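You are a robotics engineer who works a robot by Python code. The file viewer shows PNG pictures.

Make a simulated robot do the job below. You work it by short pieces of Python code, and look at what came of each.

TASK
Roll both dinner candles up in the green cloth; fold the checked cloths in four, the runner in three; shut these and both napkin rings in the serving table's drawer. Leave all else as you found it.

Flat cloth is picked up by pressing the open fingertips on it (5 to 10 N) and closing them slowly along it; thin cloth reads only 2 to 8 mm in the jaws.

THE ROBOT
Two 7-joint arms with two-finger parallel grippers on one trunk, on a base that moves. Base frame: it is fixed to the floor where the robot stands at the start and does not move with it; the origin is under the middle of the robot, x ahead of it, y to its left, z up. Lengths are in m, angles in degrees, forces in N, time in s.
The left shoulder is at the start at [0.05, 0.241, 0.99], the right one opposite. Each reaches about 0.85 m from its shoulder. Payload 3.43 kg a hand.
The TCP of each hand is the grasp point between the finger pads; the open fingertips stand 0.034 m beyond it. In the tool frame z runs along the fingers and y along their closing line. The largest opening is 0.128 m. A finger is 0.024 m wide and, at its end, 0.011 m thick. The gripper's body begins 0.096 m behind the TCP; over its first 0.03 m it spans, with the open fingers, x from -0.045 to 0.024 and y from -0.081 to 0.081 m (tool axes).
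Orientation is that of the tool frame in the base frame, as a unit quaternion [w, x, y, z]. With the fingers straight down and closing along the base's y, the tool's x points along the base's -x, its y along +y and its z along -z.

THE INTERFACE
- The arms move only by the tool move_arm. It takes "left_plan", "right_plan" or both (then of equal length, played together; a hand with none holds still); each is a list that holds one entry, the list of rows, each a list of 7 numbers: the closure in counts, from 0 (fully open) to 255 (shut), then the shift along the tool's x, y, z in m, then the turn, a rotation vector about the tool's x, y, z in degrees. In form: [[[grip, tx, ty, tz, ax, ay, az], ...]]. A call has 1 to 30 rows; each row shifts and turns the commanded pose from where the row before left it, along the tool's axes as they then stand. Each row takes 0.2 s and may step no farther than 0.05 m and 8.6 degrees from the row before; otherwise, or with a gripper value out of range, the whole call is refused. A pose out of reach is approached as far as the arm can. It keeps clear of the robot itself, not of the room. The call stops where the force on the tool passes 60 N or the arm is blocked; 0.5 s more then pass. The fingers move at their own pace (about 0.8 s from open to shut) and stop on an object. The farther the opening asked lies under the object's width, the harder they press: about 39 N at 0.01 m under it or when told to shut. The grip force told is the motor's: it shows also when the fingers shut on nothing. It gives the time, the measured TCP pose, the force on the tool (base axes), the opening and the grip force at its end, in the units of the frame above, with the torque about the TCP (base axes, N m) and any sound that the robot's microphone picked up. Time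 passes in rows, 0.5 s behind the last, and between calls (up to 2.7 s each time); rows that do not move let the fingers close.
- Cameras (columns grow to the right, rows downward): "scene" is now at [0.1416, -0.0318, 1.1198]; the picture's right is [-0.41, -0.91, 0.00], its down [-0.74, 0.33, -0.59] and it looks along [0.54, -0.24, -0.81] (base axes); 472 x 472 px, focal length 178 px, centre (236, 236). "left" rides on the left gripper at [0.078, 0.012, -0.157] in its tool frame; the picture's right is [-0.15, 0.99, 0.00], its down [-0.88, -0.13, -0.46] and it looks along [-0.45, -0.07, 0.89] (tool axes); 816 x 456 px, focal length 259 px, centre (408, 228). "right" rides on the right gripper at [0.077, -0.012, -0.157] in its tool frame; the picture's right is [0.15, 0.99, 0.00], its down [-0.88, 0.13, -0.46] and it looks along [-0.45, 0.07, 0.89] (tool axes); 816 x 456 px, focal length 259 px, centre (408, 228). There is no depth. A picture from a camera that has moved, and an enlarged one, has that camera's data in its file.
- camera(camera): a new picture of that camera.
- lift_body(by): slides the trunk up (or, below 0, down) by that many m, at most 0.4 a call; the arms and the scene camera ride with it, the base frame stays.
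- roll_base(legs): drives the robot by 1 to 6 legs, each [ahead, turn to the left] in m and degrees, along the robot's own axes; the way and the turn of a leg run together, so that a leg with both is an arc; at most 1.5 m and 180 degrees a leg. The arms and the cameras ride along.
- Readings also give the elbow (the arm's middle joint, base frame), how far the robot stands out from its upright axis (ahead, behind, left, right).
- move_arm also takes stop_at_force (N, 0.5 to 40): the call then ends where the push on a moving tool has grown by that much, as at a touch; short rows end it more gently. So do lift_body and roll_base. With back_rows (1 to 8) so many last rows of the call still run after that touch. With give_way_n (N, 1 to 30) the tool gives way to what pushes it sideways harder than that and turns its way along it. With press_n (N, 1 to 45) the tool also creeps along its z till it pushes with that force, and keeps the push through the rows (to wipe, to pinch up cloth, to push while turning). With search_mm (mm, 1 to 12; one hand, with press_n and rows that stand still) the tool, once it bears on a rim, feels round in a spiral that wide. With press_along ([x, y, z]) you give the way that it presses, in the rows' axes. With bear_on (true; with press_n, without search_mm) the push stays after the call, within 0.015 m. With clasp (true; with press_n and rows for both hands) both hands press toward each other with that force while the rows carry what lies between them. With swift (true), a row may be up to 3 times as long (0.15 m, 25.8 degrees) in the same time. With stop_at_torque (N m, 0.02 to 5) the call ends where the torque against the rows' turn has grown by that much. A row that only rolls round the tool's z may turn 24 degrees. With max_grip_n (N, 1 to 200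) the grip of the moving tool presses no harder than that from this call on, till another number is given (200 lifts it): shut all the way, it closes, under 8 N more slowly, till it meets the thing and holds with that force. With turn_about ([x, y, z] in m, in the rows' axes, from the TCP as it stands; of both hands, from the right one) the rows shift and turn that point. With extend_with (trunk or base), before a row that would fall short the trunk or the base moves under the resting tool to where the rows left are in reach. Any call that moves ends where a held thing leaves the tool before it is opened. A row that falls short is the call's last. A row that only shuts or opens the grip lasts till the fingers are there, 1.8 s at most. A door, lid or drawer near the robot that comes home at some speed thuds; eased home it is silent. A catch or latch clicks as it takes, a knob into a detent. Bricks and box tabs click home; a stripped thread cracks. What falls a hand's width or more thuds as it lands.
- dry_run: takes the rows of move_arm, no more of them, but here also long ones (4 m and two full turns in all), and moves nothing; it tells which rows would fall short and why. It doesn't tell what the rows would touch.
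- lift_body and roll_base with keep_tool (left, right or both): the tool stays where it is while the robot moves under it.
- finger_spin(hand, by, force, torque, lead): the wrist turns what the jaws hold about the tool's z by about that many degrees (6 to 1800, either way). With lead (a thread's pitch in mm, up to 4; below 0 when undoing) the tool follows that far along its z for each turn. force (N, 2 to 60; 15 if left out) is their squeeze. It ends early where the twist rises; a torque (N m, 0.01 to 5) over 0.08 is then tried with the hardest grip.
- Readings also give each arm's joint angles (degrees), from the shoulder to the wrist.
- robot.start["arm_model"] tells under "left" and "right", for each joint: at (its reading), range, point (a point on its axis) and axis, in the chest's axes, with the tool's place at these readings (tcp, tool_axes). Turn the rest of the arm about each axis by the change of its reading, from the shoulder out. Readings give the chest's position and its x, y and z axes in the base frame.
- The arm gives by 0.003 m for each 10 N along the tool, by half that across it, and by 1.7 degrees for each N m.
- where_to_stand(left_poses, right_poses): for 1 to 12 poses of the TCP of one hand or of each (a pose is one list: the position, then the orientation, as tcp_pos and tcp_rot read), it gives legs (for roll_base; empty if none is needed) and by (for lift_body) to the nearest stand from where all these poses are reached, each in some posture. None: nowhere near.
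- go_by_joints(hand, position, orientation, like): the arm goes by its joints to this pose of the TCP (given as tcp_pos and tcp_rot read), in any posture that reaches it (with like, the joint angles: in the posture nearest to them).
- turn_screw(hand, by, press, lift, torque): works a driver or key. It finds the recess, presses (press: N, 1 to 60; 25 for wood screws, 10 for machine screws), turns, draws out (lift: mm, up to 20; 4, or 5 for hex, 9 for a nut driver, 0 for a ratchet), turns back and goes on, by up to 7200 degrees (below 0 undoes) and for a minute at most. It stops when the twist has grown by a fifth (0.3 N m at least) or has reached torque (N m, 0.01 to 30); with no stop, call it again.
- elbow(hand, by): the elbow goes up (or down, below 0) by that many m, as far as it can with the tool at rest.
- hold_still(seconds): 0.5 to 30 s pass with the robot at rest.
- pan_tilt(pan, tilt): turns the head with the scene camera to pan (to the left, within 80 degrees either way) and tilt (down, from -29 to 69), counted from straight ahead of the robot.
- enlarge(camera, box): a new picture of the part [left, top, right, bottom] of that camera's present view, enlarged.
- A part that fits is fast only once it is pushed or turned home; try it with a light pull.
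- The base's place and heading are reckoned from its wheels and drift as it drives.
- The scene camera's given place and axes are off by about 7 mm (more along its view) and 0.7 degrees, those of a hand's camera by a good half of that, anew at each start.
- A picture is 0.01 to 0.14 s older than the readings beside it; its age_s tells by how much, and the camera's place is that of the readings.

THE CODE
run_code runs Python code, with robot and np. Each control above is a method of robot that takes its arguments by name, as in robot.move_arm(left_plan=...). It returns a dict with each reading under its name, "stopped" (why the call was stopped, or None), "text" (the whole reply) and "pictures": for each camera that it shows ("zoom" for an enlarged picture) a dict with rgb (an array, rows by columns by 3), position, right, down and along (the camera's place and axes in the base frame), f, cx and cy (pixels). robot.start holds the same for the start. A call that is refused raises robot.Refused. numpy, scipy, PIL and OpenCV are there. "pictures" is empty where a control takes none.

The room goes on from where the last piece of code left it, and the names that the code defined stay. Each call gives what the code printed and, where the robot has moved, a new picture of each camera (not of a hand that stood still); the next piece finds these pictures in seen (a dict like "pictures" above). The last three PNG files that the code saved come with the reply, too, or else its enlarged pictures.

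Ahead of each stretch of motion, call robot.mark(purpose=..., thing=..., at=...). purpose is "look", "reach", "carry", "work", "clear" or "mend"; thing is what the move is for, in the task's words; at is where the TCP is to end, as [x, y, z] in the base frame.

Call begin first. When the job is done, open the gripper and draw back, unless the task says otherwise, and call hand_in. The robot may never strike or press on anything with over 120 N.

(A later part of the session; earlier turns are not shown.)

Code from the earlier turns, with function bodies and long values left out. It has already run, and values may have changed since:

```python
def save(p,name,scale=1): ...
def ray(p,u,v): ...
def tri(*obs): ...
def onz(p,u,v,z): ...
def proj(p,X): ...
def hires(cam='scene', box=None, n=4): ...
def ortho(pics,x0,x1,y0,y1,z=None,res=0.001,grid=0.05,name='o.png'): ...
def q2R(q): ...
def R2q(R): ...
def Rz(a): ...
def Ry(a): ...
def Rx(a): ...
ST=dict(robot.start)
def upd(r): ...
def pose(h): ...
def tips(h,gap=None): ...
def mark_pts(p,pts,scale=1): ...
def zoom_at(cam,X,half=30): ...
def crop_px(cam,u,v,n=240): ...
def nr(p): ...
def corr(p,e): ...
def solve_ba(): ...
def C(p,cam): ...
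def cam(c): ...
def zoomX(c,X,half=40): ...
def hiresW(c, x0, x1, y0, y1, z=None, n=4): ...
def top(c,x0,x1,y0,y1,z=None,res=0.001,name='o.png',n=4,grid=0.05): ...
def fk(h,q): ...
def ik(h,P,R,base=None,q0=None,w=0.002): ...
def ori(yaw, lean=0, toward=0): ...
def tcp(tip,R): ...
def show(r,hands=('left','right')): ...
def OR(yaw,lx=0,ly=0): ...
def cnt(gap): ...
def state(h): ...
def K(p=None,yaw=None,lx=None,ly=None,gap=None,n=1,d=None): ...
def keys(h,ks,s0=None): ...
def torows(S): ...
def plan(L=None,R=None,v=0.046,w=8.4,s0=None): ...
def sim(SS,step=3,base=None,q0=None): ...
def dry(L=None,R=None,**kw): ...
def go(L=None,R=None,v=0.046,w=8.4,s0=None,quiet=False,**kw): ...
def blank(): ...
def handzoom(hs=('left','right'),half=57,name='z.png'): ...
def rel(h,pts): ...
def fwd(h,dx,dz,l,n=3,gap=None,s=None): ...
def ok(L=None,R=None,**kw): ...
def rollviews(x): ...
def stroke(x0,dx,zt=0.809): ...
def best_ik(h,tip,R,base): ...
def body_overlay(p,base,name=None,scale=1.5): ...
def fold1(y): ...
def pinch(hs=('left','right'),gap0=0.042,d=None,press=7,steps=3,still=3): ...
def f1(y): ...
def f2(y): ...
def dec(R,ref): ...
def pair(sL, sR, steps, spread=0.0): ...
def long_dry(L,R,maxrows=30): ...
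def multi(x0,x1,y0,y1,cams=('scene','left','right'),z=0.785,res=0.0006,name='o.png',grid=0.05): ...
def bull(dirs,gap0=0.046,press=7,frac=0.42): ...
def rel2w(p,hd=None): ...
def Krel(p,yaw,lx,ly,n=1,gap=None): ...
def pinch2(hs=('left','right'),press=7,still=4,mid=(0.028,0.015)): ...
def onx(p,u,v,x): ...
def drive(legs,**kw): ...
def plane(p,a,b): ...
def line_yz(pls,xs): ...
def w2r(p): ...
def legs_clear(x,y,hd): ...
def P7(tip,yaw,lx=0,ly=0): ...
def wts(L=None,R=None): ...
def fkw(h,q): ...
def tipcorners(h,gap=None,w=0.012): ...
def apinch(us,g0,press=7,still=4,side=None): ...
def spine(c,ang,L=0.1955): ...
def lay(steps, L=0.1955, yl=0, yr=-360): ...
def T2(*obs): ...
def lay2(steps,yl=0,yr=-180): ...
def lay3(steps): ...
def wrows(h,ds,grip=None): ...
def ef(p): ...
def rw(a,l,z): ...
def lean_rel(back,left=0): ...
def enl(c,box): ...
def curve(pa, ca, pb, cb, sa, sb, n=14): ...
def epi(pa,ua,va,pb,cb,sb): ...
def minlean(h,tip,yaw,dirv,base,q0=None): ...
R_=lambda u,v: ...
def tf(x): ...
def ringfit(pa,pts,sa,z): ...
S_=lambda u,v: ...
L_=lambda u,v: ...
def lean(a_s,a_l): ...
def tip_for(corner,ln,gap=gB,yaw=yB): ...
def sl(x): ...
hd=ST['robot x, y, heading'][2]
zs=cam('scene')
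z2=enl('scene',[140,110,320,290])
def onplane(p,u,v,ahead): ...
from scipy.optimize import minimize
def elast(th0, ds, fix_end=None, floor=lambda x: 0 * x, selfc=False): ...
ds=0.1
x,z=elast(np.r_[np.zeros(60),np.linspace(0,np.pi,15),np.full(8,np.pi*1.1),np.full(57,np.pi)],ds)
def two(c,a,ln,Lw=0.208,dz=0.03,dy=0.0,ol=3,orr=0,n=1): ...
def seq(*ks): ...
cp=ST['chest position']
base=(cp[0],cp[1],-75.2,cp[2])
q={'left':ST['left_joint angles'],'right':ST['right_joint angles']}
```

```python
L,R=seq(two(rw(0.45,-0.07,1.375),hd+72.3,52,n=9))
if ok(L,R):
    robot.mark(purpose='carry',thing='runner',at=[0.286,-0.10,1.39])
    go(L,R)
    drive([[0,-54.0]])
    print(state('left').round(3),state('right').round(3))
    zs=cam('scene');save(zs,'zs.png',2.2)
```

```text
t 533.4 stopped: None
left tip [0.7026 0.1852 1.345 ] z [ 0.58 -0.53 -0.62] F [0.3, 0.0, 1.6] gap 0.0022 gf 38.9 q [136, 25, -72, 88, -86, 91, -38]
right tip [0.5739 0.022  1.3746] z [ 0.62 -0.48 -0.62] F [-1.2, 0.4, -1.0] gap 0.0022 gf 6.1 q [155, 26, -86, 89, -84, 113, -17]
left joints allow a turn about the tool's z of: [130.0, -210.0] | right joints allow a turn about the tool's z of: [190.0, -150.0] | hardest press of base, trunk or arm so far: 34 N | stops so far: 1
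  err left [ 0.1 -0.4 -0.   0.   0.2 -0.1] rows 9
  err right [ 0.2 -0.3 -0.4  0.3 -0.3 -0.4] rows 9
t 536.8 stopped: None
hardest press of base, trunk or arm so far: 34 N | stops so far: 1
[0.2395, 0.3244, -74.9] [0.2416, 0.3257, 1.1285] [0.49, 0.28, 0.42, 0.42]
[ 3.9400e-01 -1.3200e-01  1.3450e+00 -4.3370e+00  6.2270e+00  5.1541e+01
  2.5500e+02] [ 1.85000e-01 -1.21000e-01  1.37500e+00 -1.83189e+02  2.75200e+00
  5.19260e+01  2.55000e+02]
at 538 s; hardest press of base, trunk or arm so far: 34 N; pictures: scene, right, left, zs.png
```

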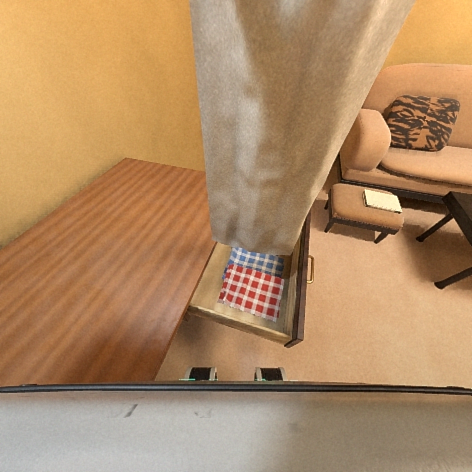

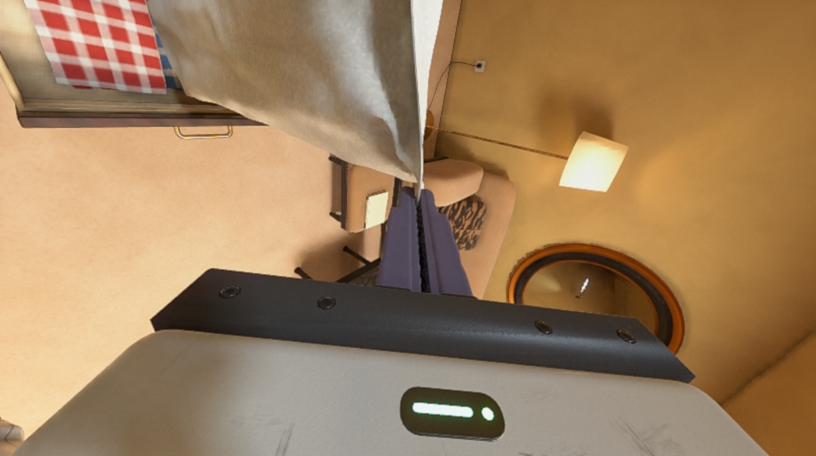

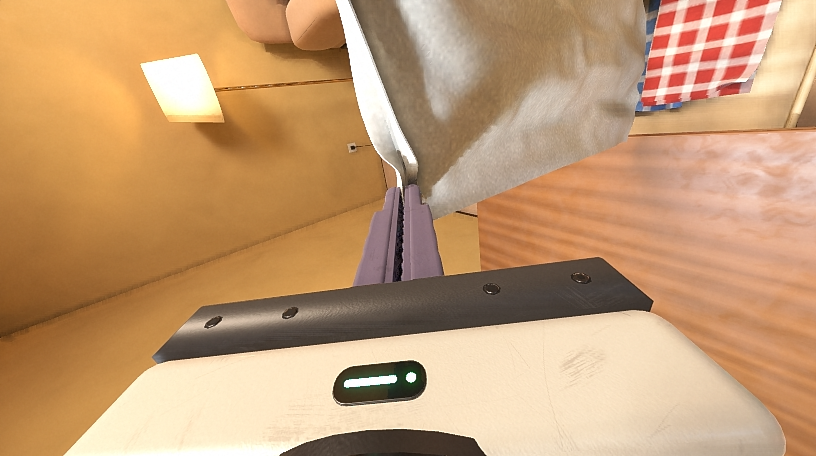

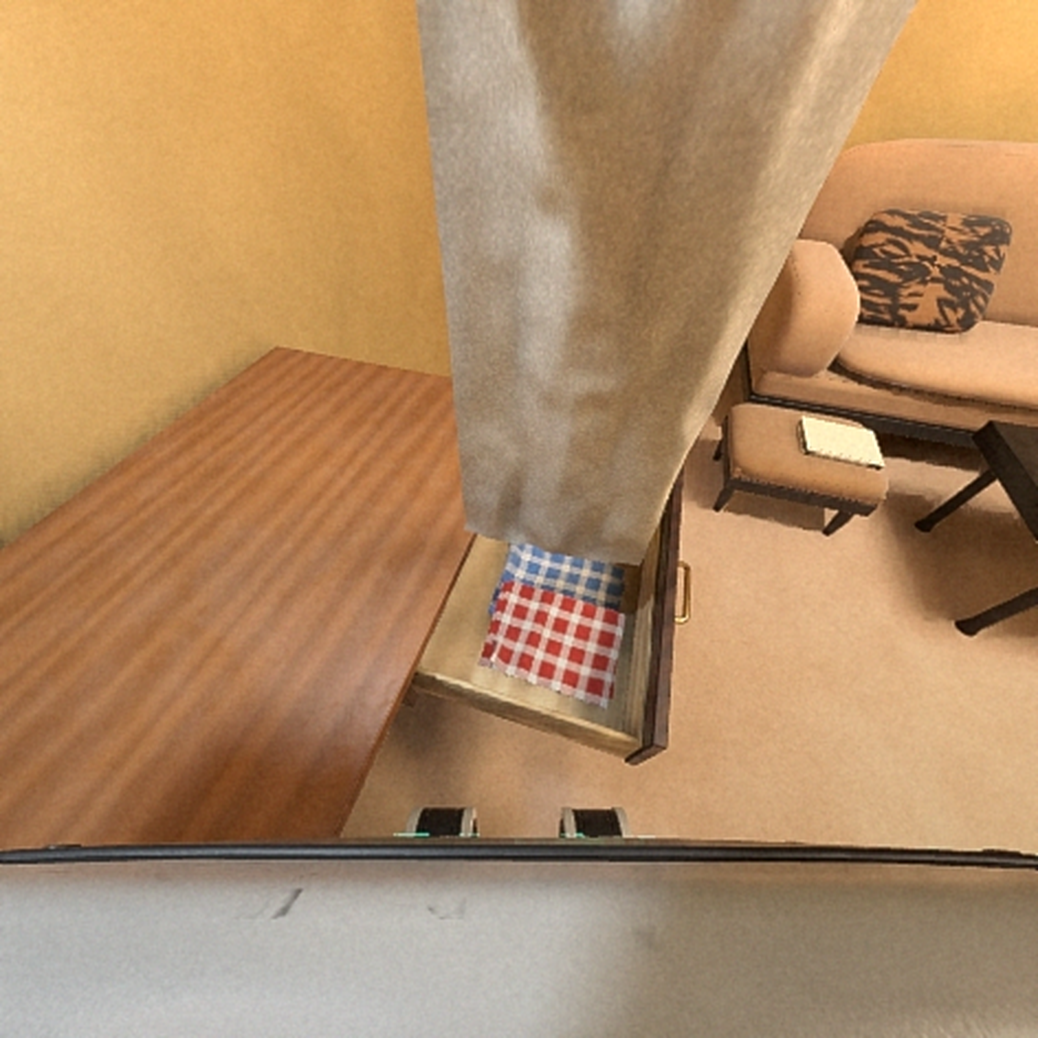

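```python
zs=enl('scene',[180,200,330,350]);save(zs,'zs.png',2.4)
zl=enl('left',[560,0,816,160]);save(zl,'zl.png',1.4)
zr=enl('right',[0,0,280,156]);save(zr,'zr.png',1.4)
print(np.asarray(zl['rgb']).shape)
```

```text
(456, 816, 3)
at 538 s; hardest press of base, trunk or arm so far: 34 N; pictures: zs.png, zl.png, zr.png
```

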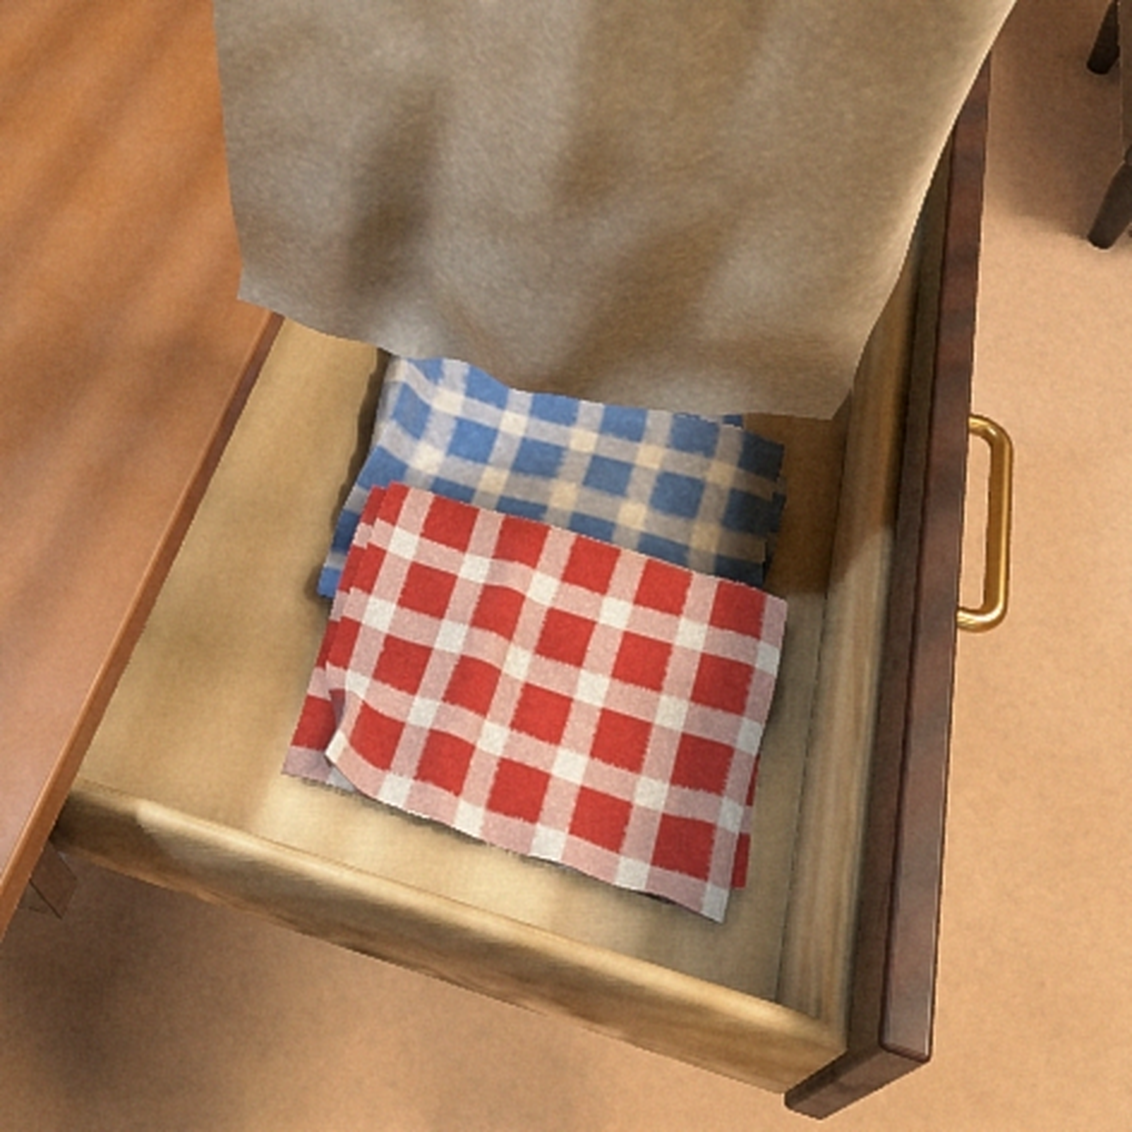

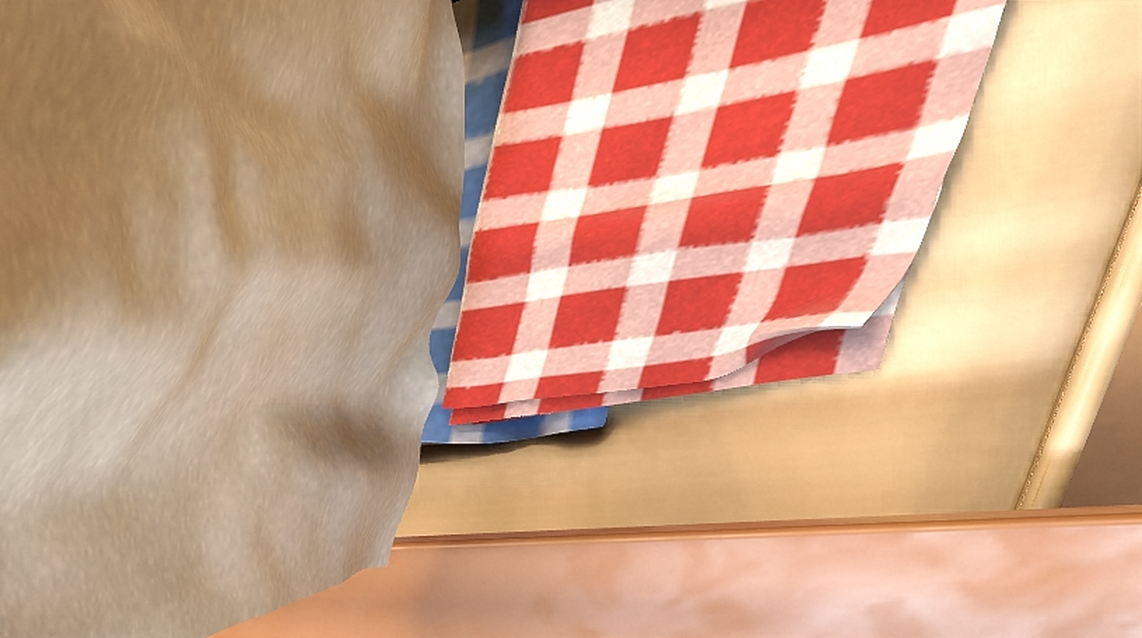

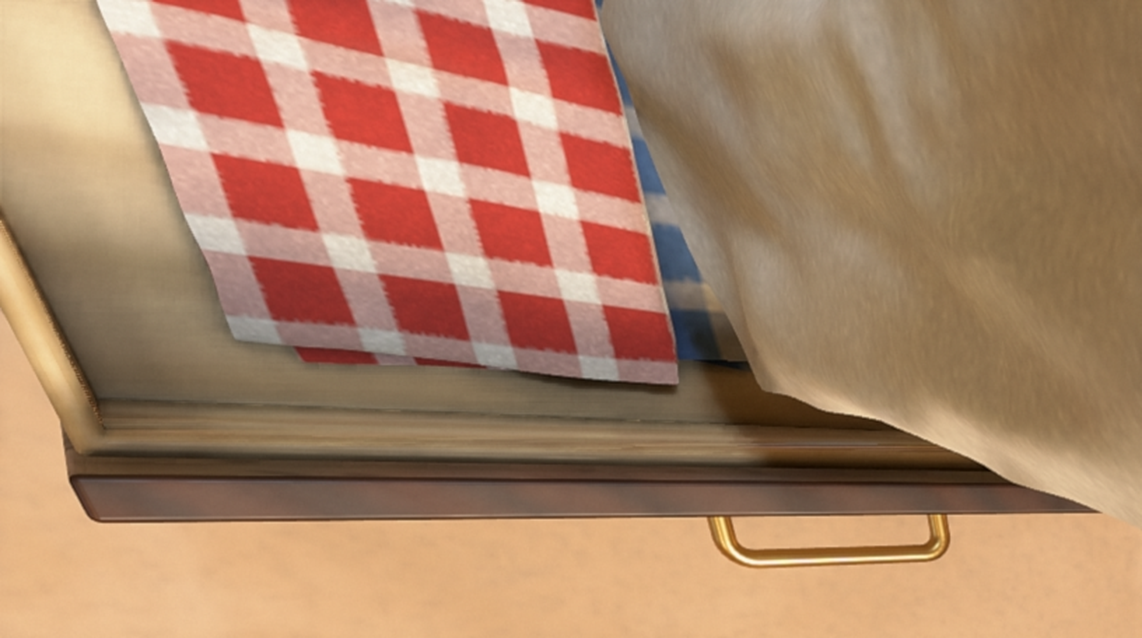

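```python
S_=lambda u,v:(zs,u/2.4,v/2.4)
print('botL',T2(S_(237,298),L_(388,568)),'botR',T2(S_(833,418),R_(762,389)))
print('red',T2(S_(281,773),L_(879,368)),T2(S_(724,923),R_(234,339)),T2(S_(787,601),R_(679,384)),T2(S_(390,482),L_(443,406)))
print('table edge',[onz(*S_(u,v),0.779).round(4) for u,v in((272,315),(0,890))],[onz(*L_(u,v),0.779).round(4) for u,v in((395,548),(1140,517))])
print('panel',T2(S_(886,1047),R_(72,478)),T2(S_(930,1058),R_(95,520)),[onz(*R_(u,v),0.752).round(4) for u,v in((72,478),(1000,484))])
print('floor line',[onz(*R_(u,v),0.612).round(4) for u,v in((100,398),(850,424))],[onz(*S_(u,v),0.612).round(4) for u,v in((778,1000),(835,500))])
print('handle',T2(S_(1003,432),R_(940,550)),T2(S_(993,620),R_(735,557)))
zf=cam('scene')
def ony(p,u,v,y): o,d=ray(p,u,v);return (o+d*(y-o[1])/d[1]).round(3)
print([ony(zf,u/2.2,v/2.2,-0.135) for u,v in((417,0),(445,290),(465,528))],[ony(zf,u/2.2,v/2.2,-0.125) for u,v in((918,0),(752,330),(640,568))])
```

```text
botL ([0.447, -0.1337, 0.809], 0.0014) botR ([0.194, -0.1432, 0.8046], 0.0021)
red ([0.4006, -0.0085, 0.6067], 0.0007) ([0.1852, 0.0026, 0.6088], 0.0009) ([0.1753, -0.1515, 0.6266], 0.0019) ([0.3894, -0.164, 0.6276], 0.0003)
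table edge [array([ 0.4382, -0.15  ,  0.779 ]), array([0.4474, 0.102 , 0.779 ])] [array([ 0.4437, -0.1391,  0.779 ]), array([0.4489, 0.0677, 0.779 ])]
panel ([0.1475, 0.0633, 0.7443], 0.0002) ([0.1333, 0.0634, 0.7469], 0.0006) [array([0.1486, 0.0631, 0.752 ]), array([ 0.1387, -0.2605,  0.752 ])]
floor line [array([0.1586, 0.0495, 0.612 ]), array([ 0.1519, -0.2341,  0.612 ])] [array([0.1601, 0.0279, 0.612 ]), array([ 0.1554, -0.2255,  0.612 ])]
handle ([0.0874, -0.2475, 0.6766], 0.0009) ([0.0906, -0.1421, 0.6749], 0.0012)
[array([ 0.421, -0.135,  1.271]), array([ 0.427, -0.135,  1.13 ]), array([ 0.447, -0.135,  0.805])] [array([ 0.192, -0.125,  1.271]), array([ 0.196, -0.125,  1.133]), array([ 0.196, -0.125,  0.818])]
at 538 s; hardest press of base, trunk or arm so far: 34 N; pictures: none, as the robot has not moved
```

```python
AN=-1.7
def cx(y): return 0.286+0.028*(y+0.12)
def Z(y,zr,ln,n,dz=0.036,dy=0.0,**k): return two((cx(y),y,zr),AN,ln,dz=dz,dy=dy,n=n,**k)
L,R=seq(Z(-0.085,1.32,43,4),Z(-0.02,1.235,30,5),Z(0.0,1.207,26,4))
L3,R3=seq(Z(-0.035,1.18,25,3),Z(-0.075,1.155,24,3),Z(-0.207,1.02,22,6))
if ok(L+L3,R+R3):
    robot.mark(purpose='work',thing='runner',at=[0.29,0.01,1.22])
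    go(L,R)
    zs=enl('scene',[180,200,330,350]);save(zs,'zs.png',2.4)
```

```text
DRY [4 5 4 3 3 6] left hand would fall short: row 11, 12 (row 11: the arm would meet the robot's body; short by 0.004 m and 1.0 degrees; another posture of the arm reaches the last pose; with extend_with the robot looks for a place from which the rows are in reach)
right hand would fall short: row 7, 8, 9, 10, 11, 12, 13 (row 7: the arm would meet the robot's body; short by 0.011 m and 1.0 degrees; another posture of the arm reaches the last pose; with extend_with the robot looks for a place from which the rows are in reach)
at 538 s; hardest press of base, trunk or arm so far: 34 N; pictures: scene
```

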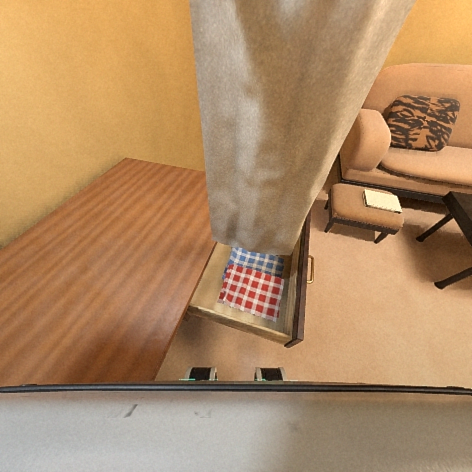

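```python
for l1_,l2_,l3_ in((36,20,14),(32,16,10),(30,12,6)):
    L,R=seq(Z(-0.085,1.31,l1_,4),Z(-0.02,1.235,l2_,5),Z(0.0,1.207,l3_,4))
    L3,R3=seq(Z(-0.035,1.18,l3_+1,3),Z(-0.075,1.155,l3_+3,3),Z(-0.207,1.02,20,6))
    print(l1_,l2_,l3_,ok(L+L3,R+R3))
```

```text
36 20 14 True
32 16 10 True
30 12 6 True
at 538 s; hardest press of base, trunk or arm so far: 34 N; pictures: scene
```

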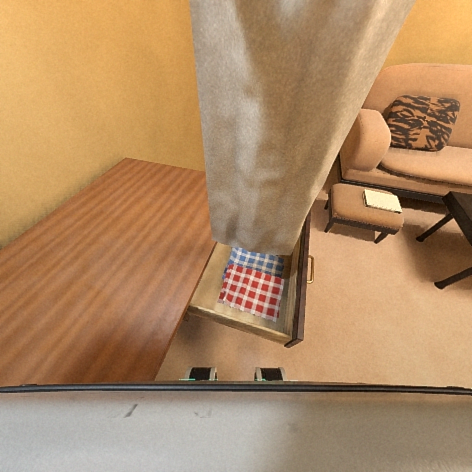

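```python
L,R=seq(Z(-0.085,1.315,35,4),Z(-0.025,1.245,19,5),Z(-0.003,1.217,13,4))
if ok(L,R):
    robot.mark(purpose='work',thing='runner',at=[0.29,0.005,1.235])
    go(L,R)
    zs=enl('scene',[180,200,330,350]);save(zs,'zs.png',2.4)
```

```text
t 540.9 stopped: None
left tip [ 0.3933 -0.0058  1.1811] z [-0.06 -0.22 -0.97] F [0.1, -0.5, 0.8] gap 0.0022 gf 38.9 q [130, 26, -76, 98, -58, 104, -26]
right tip [1.8520e-01 4.0000e-04 1.2174e+00] z [-0.01 -0.22 -0.97] F [0.3, 0.1, 0.6] gap 0.0022 gf 5.5 q [148, 33, -86, 101, -46, 112, 3]
left joints allow a turn about the tool's z of: [150.0, -220.0] | right joints allow a turn about the tool's z of: [180.0, -10.0] | hardest press of base, trunk or arm so far: 34 N | stops so far: 1
  err left [ 0.   0.3  0.1 -0.   0.   0. ] rows 13
  err right [-0.1  0.3  0.4 -0.1  0.2 -0. ] rows 13
at 542 s; hardest press of base, trunk or arm so far: 34 N; pictures: scene, right, left, zs.png
```

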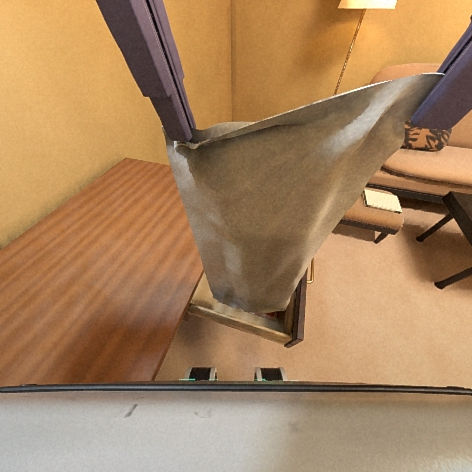

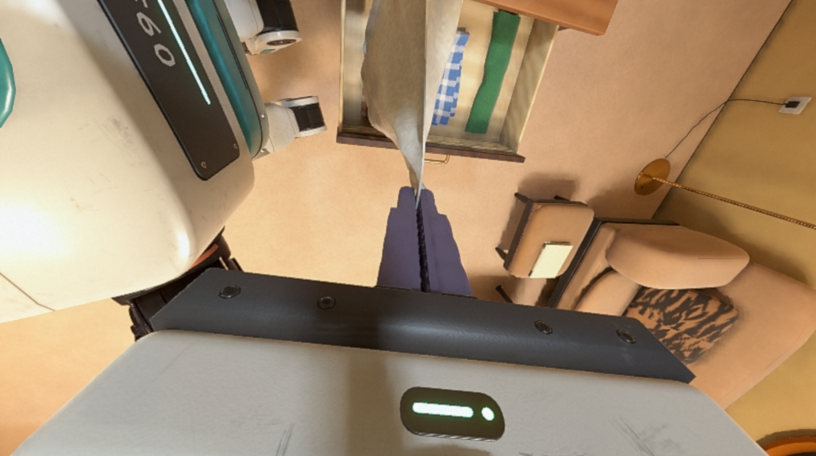

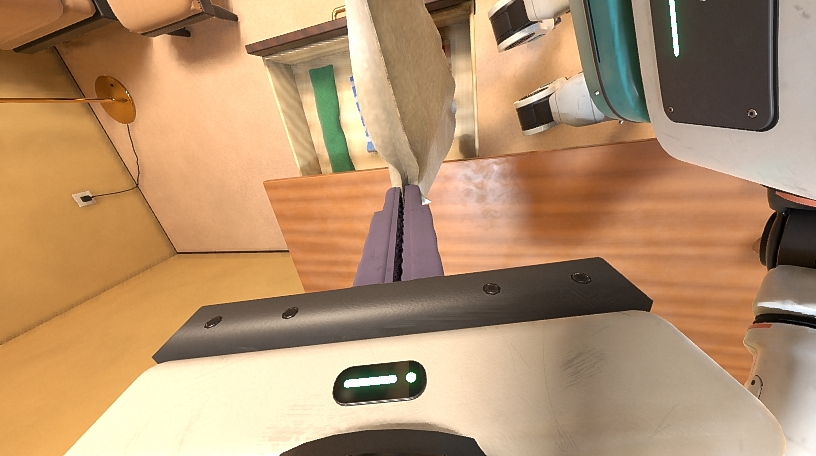

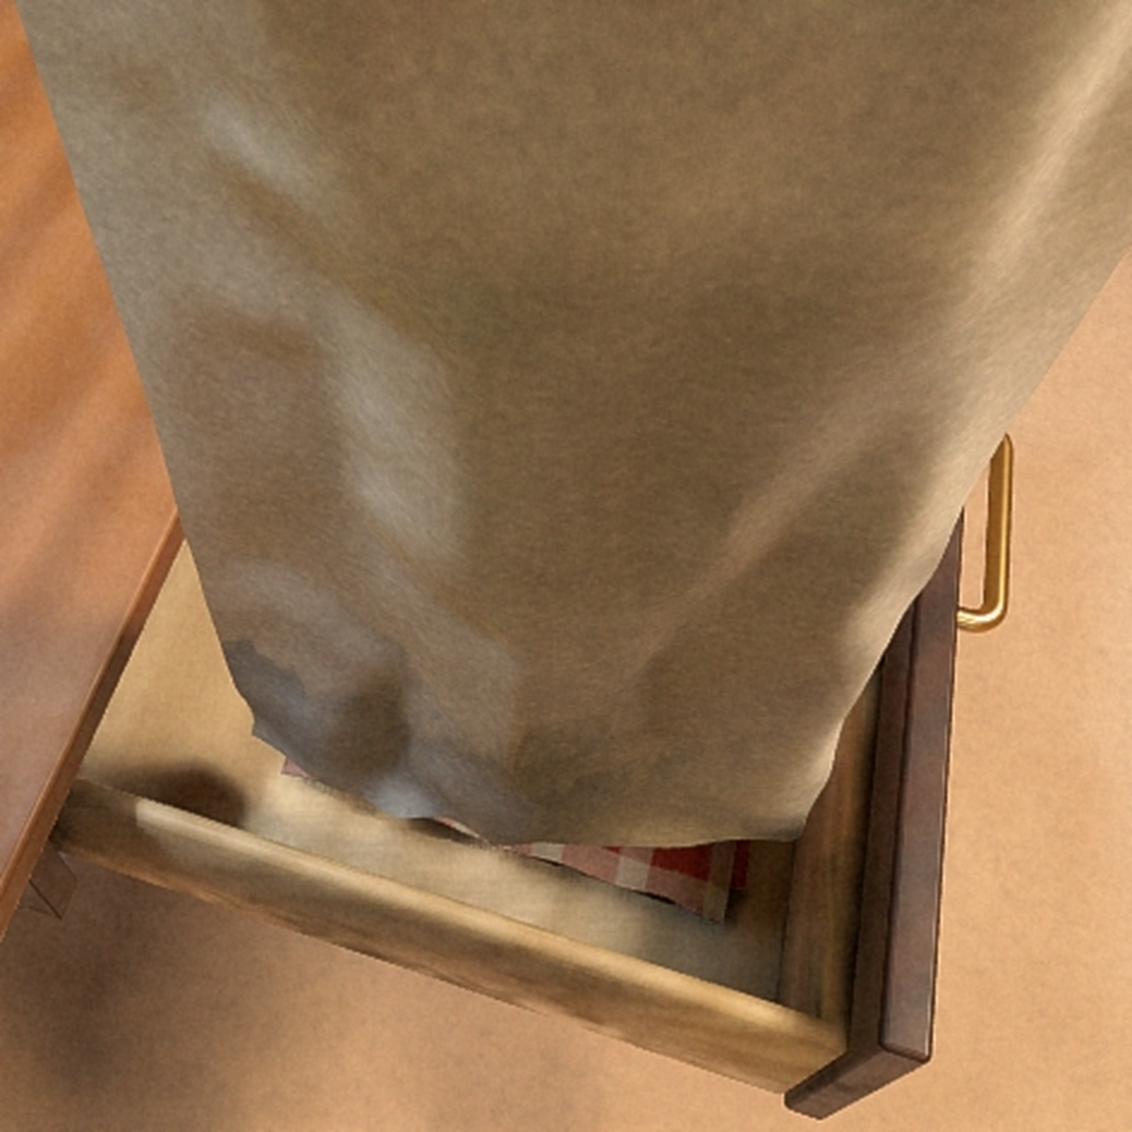

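```python
zs=enl('scene',[180,200,330,350]);save(zs,'zs.png',2.4)
print([onz(*S_(u,v),0.645).round(3) for u,v in((252,735),(400,817),(500,845),(650,847),(800,840))])
zl=enl('left',[340,20,580,180]);save(zl,'zl.png',1.2)
zr=enl('right',[300,0,540,150]);save(zr,'zr.png',1.2)
```

```text
[array([ 0.412, -0.011,  0.645]), array([0.336, 0.006, 0.645]), array([0.29 , 0.006, 0.645]), array([ 0.227, -0.01 ,  0.645]), array([ 0.163, -0.03 ,  0.645])]
at 542 s; hardest press of base, trunk or arm so far: 34 N; pictures: zs.png, zl.png, zr.png
```

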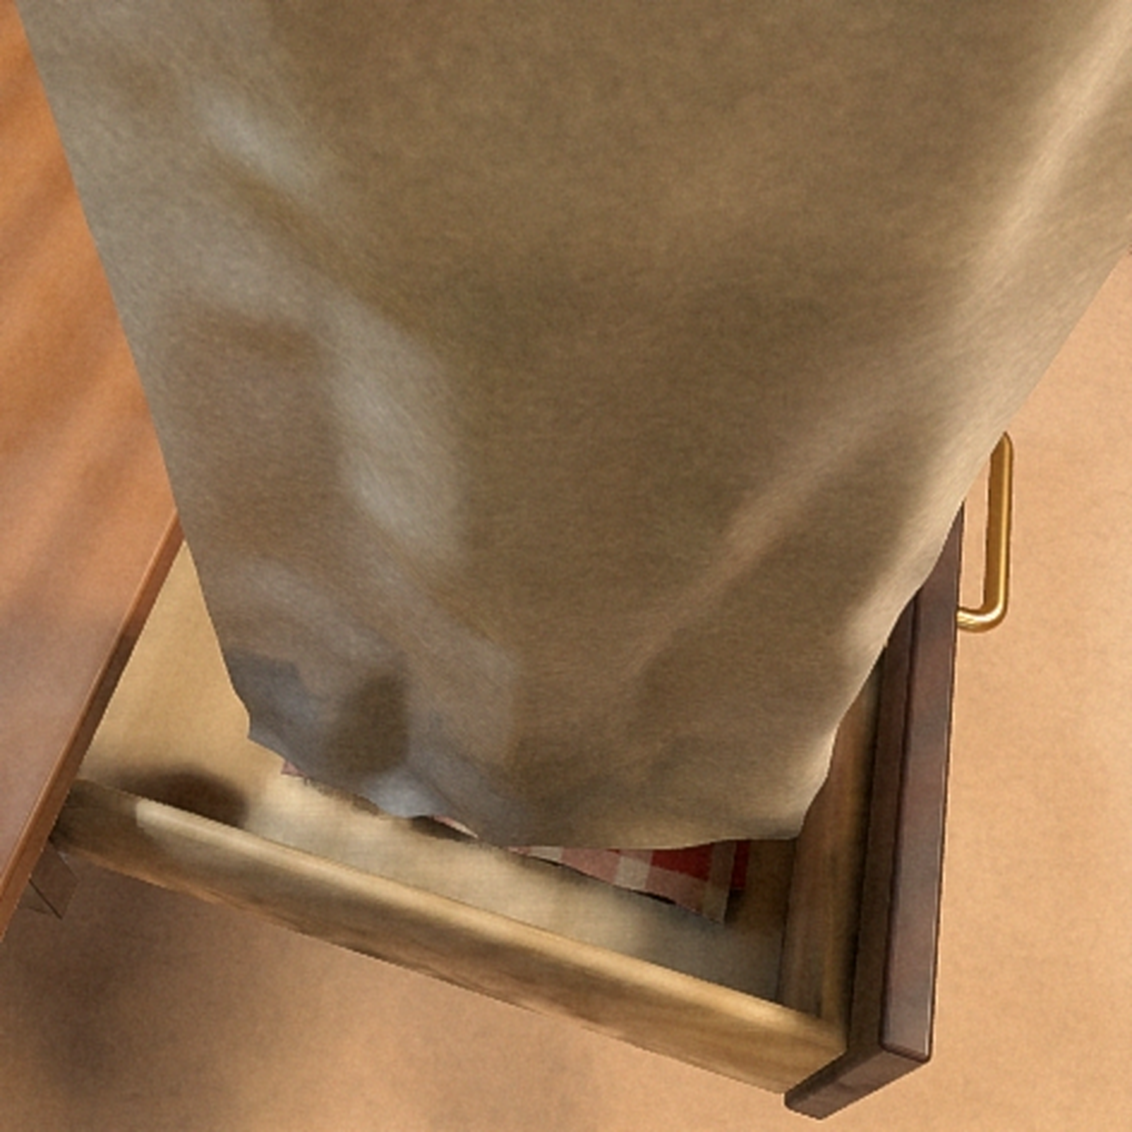

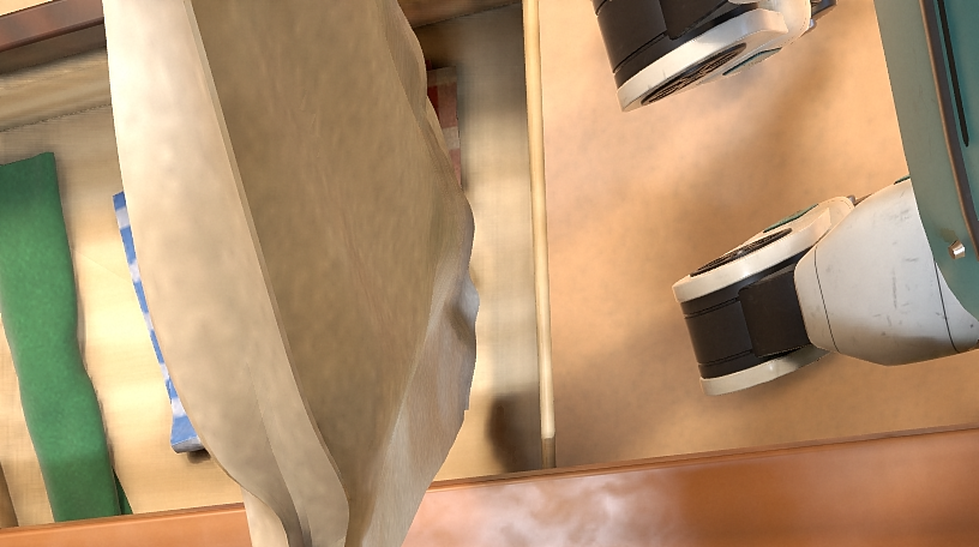

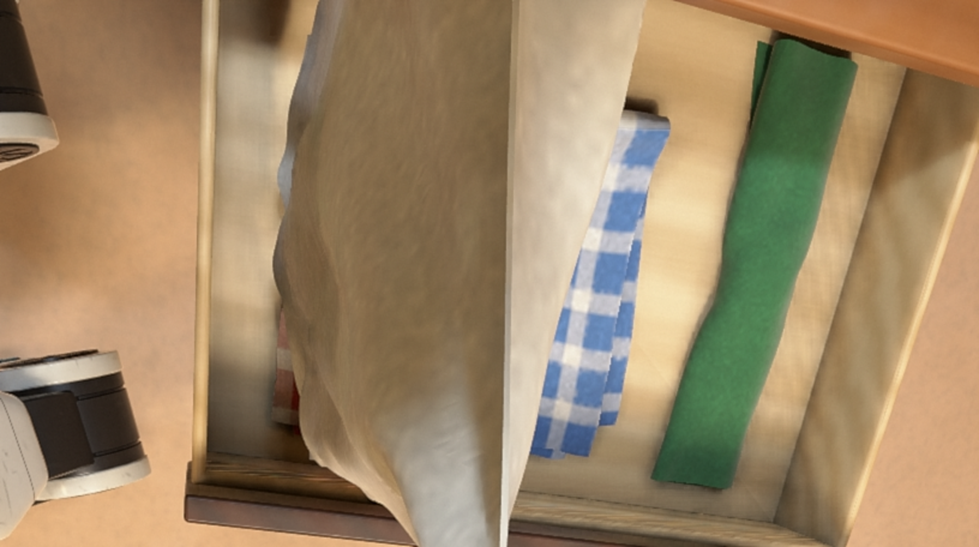

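```python
DZ=0.030
L,R=seq(Z(-0.010,1.194,13,3,dz=DZ),Z(-0.045,1.177,14,3,dz=DZ),Z(-0.085,1.152,15,3,dz=DZ),Z(-0.213,1.023,16,7,dz=DZ))
if ok(L,R):
    robot.mark(purpose='work',thing='runner',at=[0.283,-0.205,1.04])
    go(L,R)
    zs=enl('scene',[180,200,330,350]);save(zs,'zs.png',2.4)
    multi(0.12,0.48,-0.30,0.08,cams=('scene',),z=0.622,res=0.0005)
```

```text
t 546.0 stopped: None
left tip [ 0.3881 -0.2157  0.9921] z [-0.06 -0.28 -0.96] F [-0.6, -0.1, 0.3] gap 0.0022 gf 39.3 q [107, 14, -92, 77, -84, 82, -43]
right tip [ 0.1803 -0.2098  1.0226] z [-0.   -0.28 -0.96] F [0.1, 0.1, 1.7] gap 0.0022 gf 5.9 q [123, 40, -104, 102, -80, 89, -14]
left joints allow a turn about the tool's z of: [120.0, -220.0] | right joints allow a turn about the tool's z of: [190.0, -150.0] | hardest press of base, trunk or arm so far: 34 N | stops so far: 1
  err left [ 0.8  0.4 -0.9  0.  -0.1  0.1] rows 16
  err right [ 0.8  0.1 -0.4  0.2 -0.3  0.1] rows 16
at 548 s; hardest press of base, trunk or arm so far: 34 N; pictures: scene, right, left, zs.png, o.png
```

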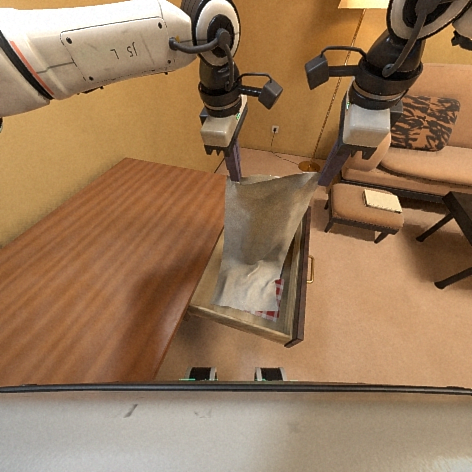

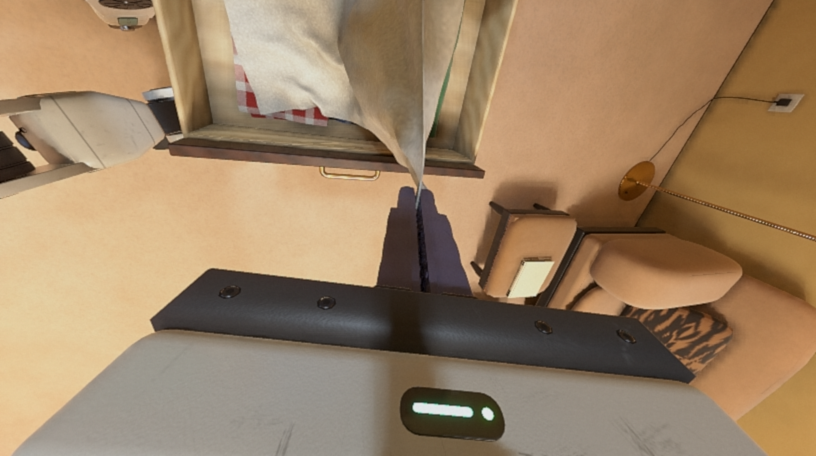

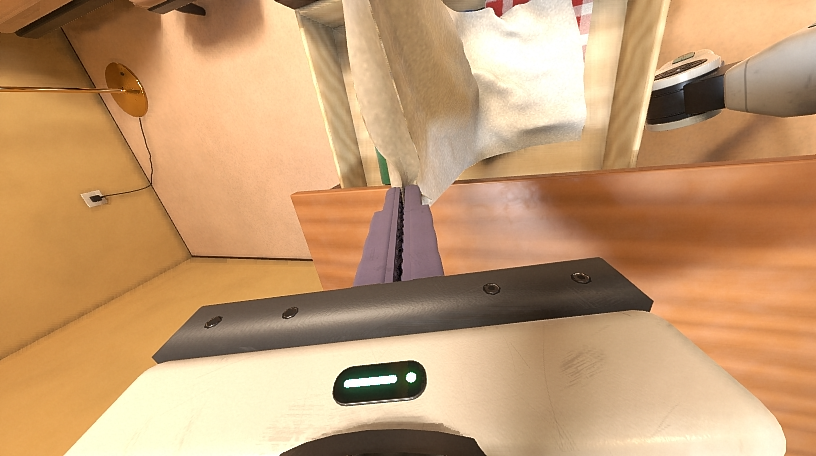

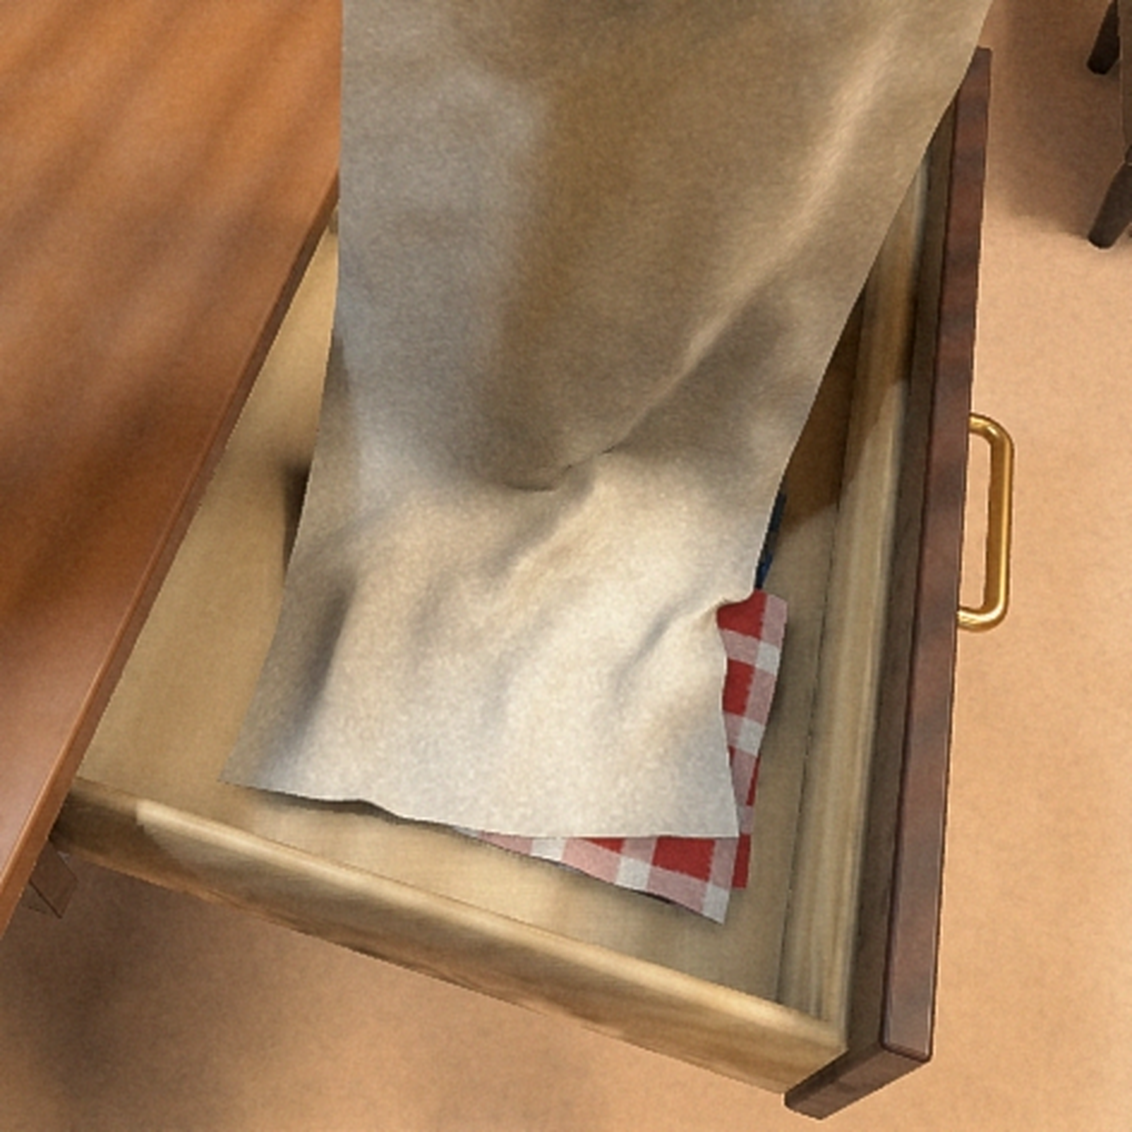

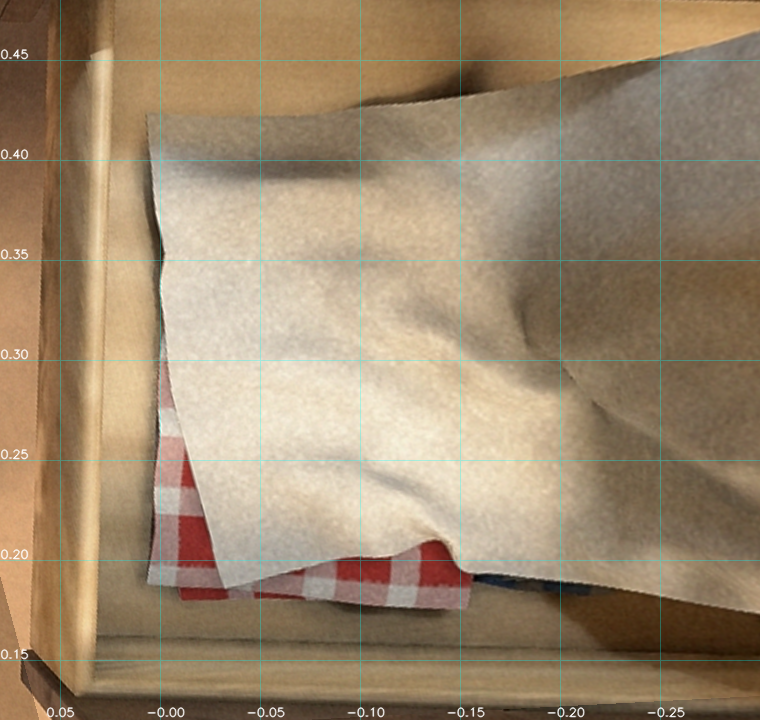

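```python
L,R=seq(Z(-0.335,1.01,26,6,dz=DZ))
for k in L+R: k['p']=k['p']+np.array([0.002,0,0])
if ok(L,R):
    robot.mark(purpose='work',thing='runner',at=[0.282,-0.32,1.03])
    go(L,R)
    zs=enl('scene',[180,200,330,350]);save(zs,'zs.png',2.4)
    multi(0.12,0.48,-0.30,0.08,cams=('scene',),z=0.622,res=0.0005)
```

```text
t 549.4 stopped: None
left tip [ 0.3854 -0.3381  0.9796] z [-0.06 -0.43 -0.9 ] F [0.0, 0.4, 0.5] gap 0.0022 gf 38.8 q [102, 0, -93, 47, -90, 72, -58]
right tip [ 0.1777 -0.3325  1.0098] z [-0.02 -0.44 -0.9 ] F [-0.7, -0.2, -0.5] gap 0.0022 gf 5.9 q [116, 35, -106, 85, -92, 80, -25]
left joints allow a turn about the tool's z of: [110.0, -230.0] | right joints allow a turn about the tool's z of: [190.0, -140.0] | hardest press of base, trunk or arm so far: 34 N | stops so far: 1
  err left [-0.5 -0.1 -0.4  0.  -0.1 -0.2] rows 6
  err right [-0.3 -0.6 -0.2  0.3  0.1 -0.1] rows 6
at 551 s; hardest press of base, trunk or arm so far: 34 N; pictures: scene, right, left, zs.png, o.png
```

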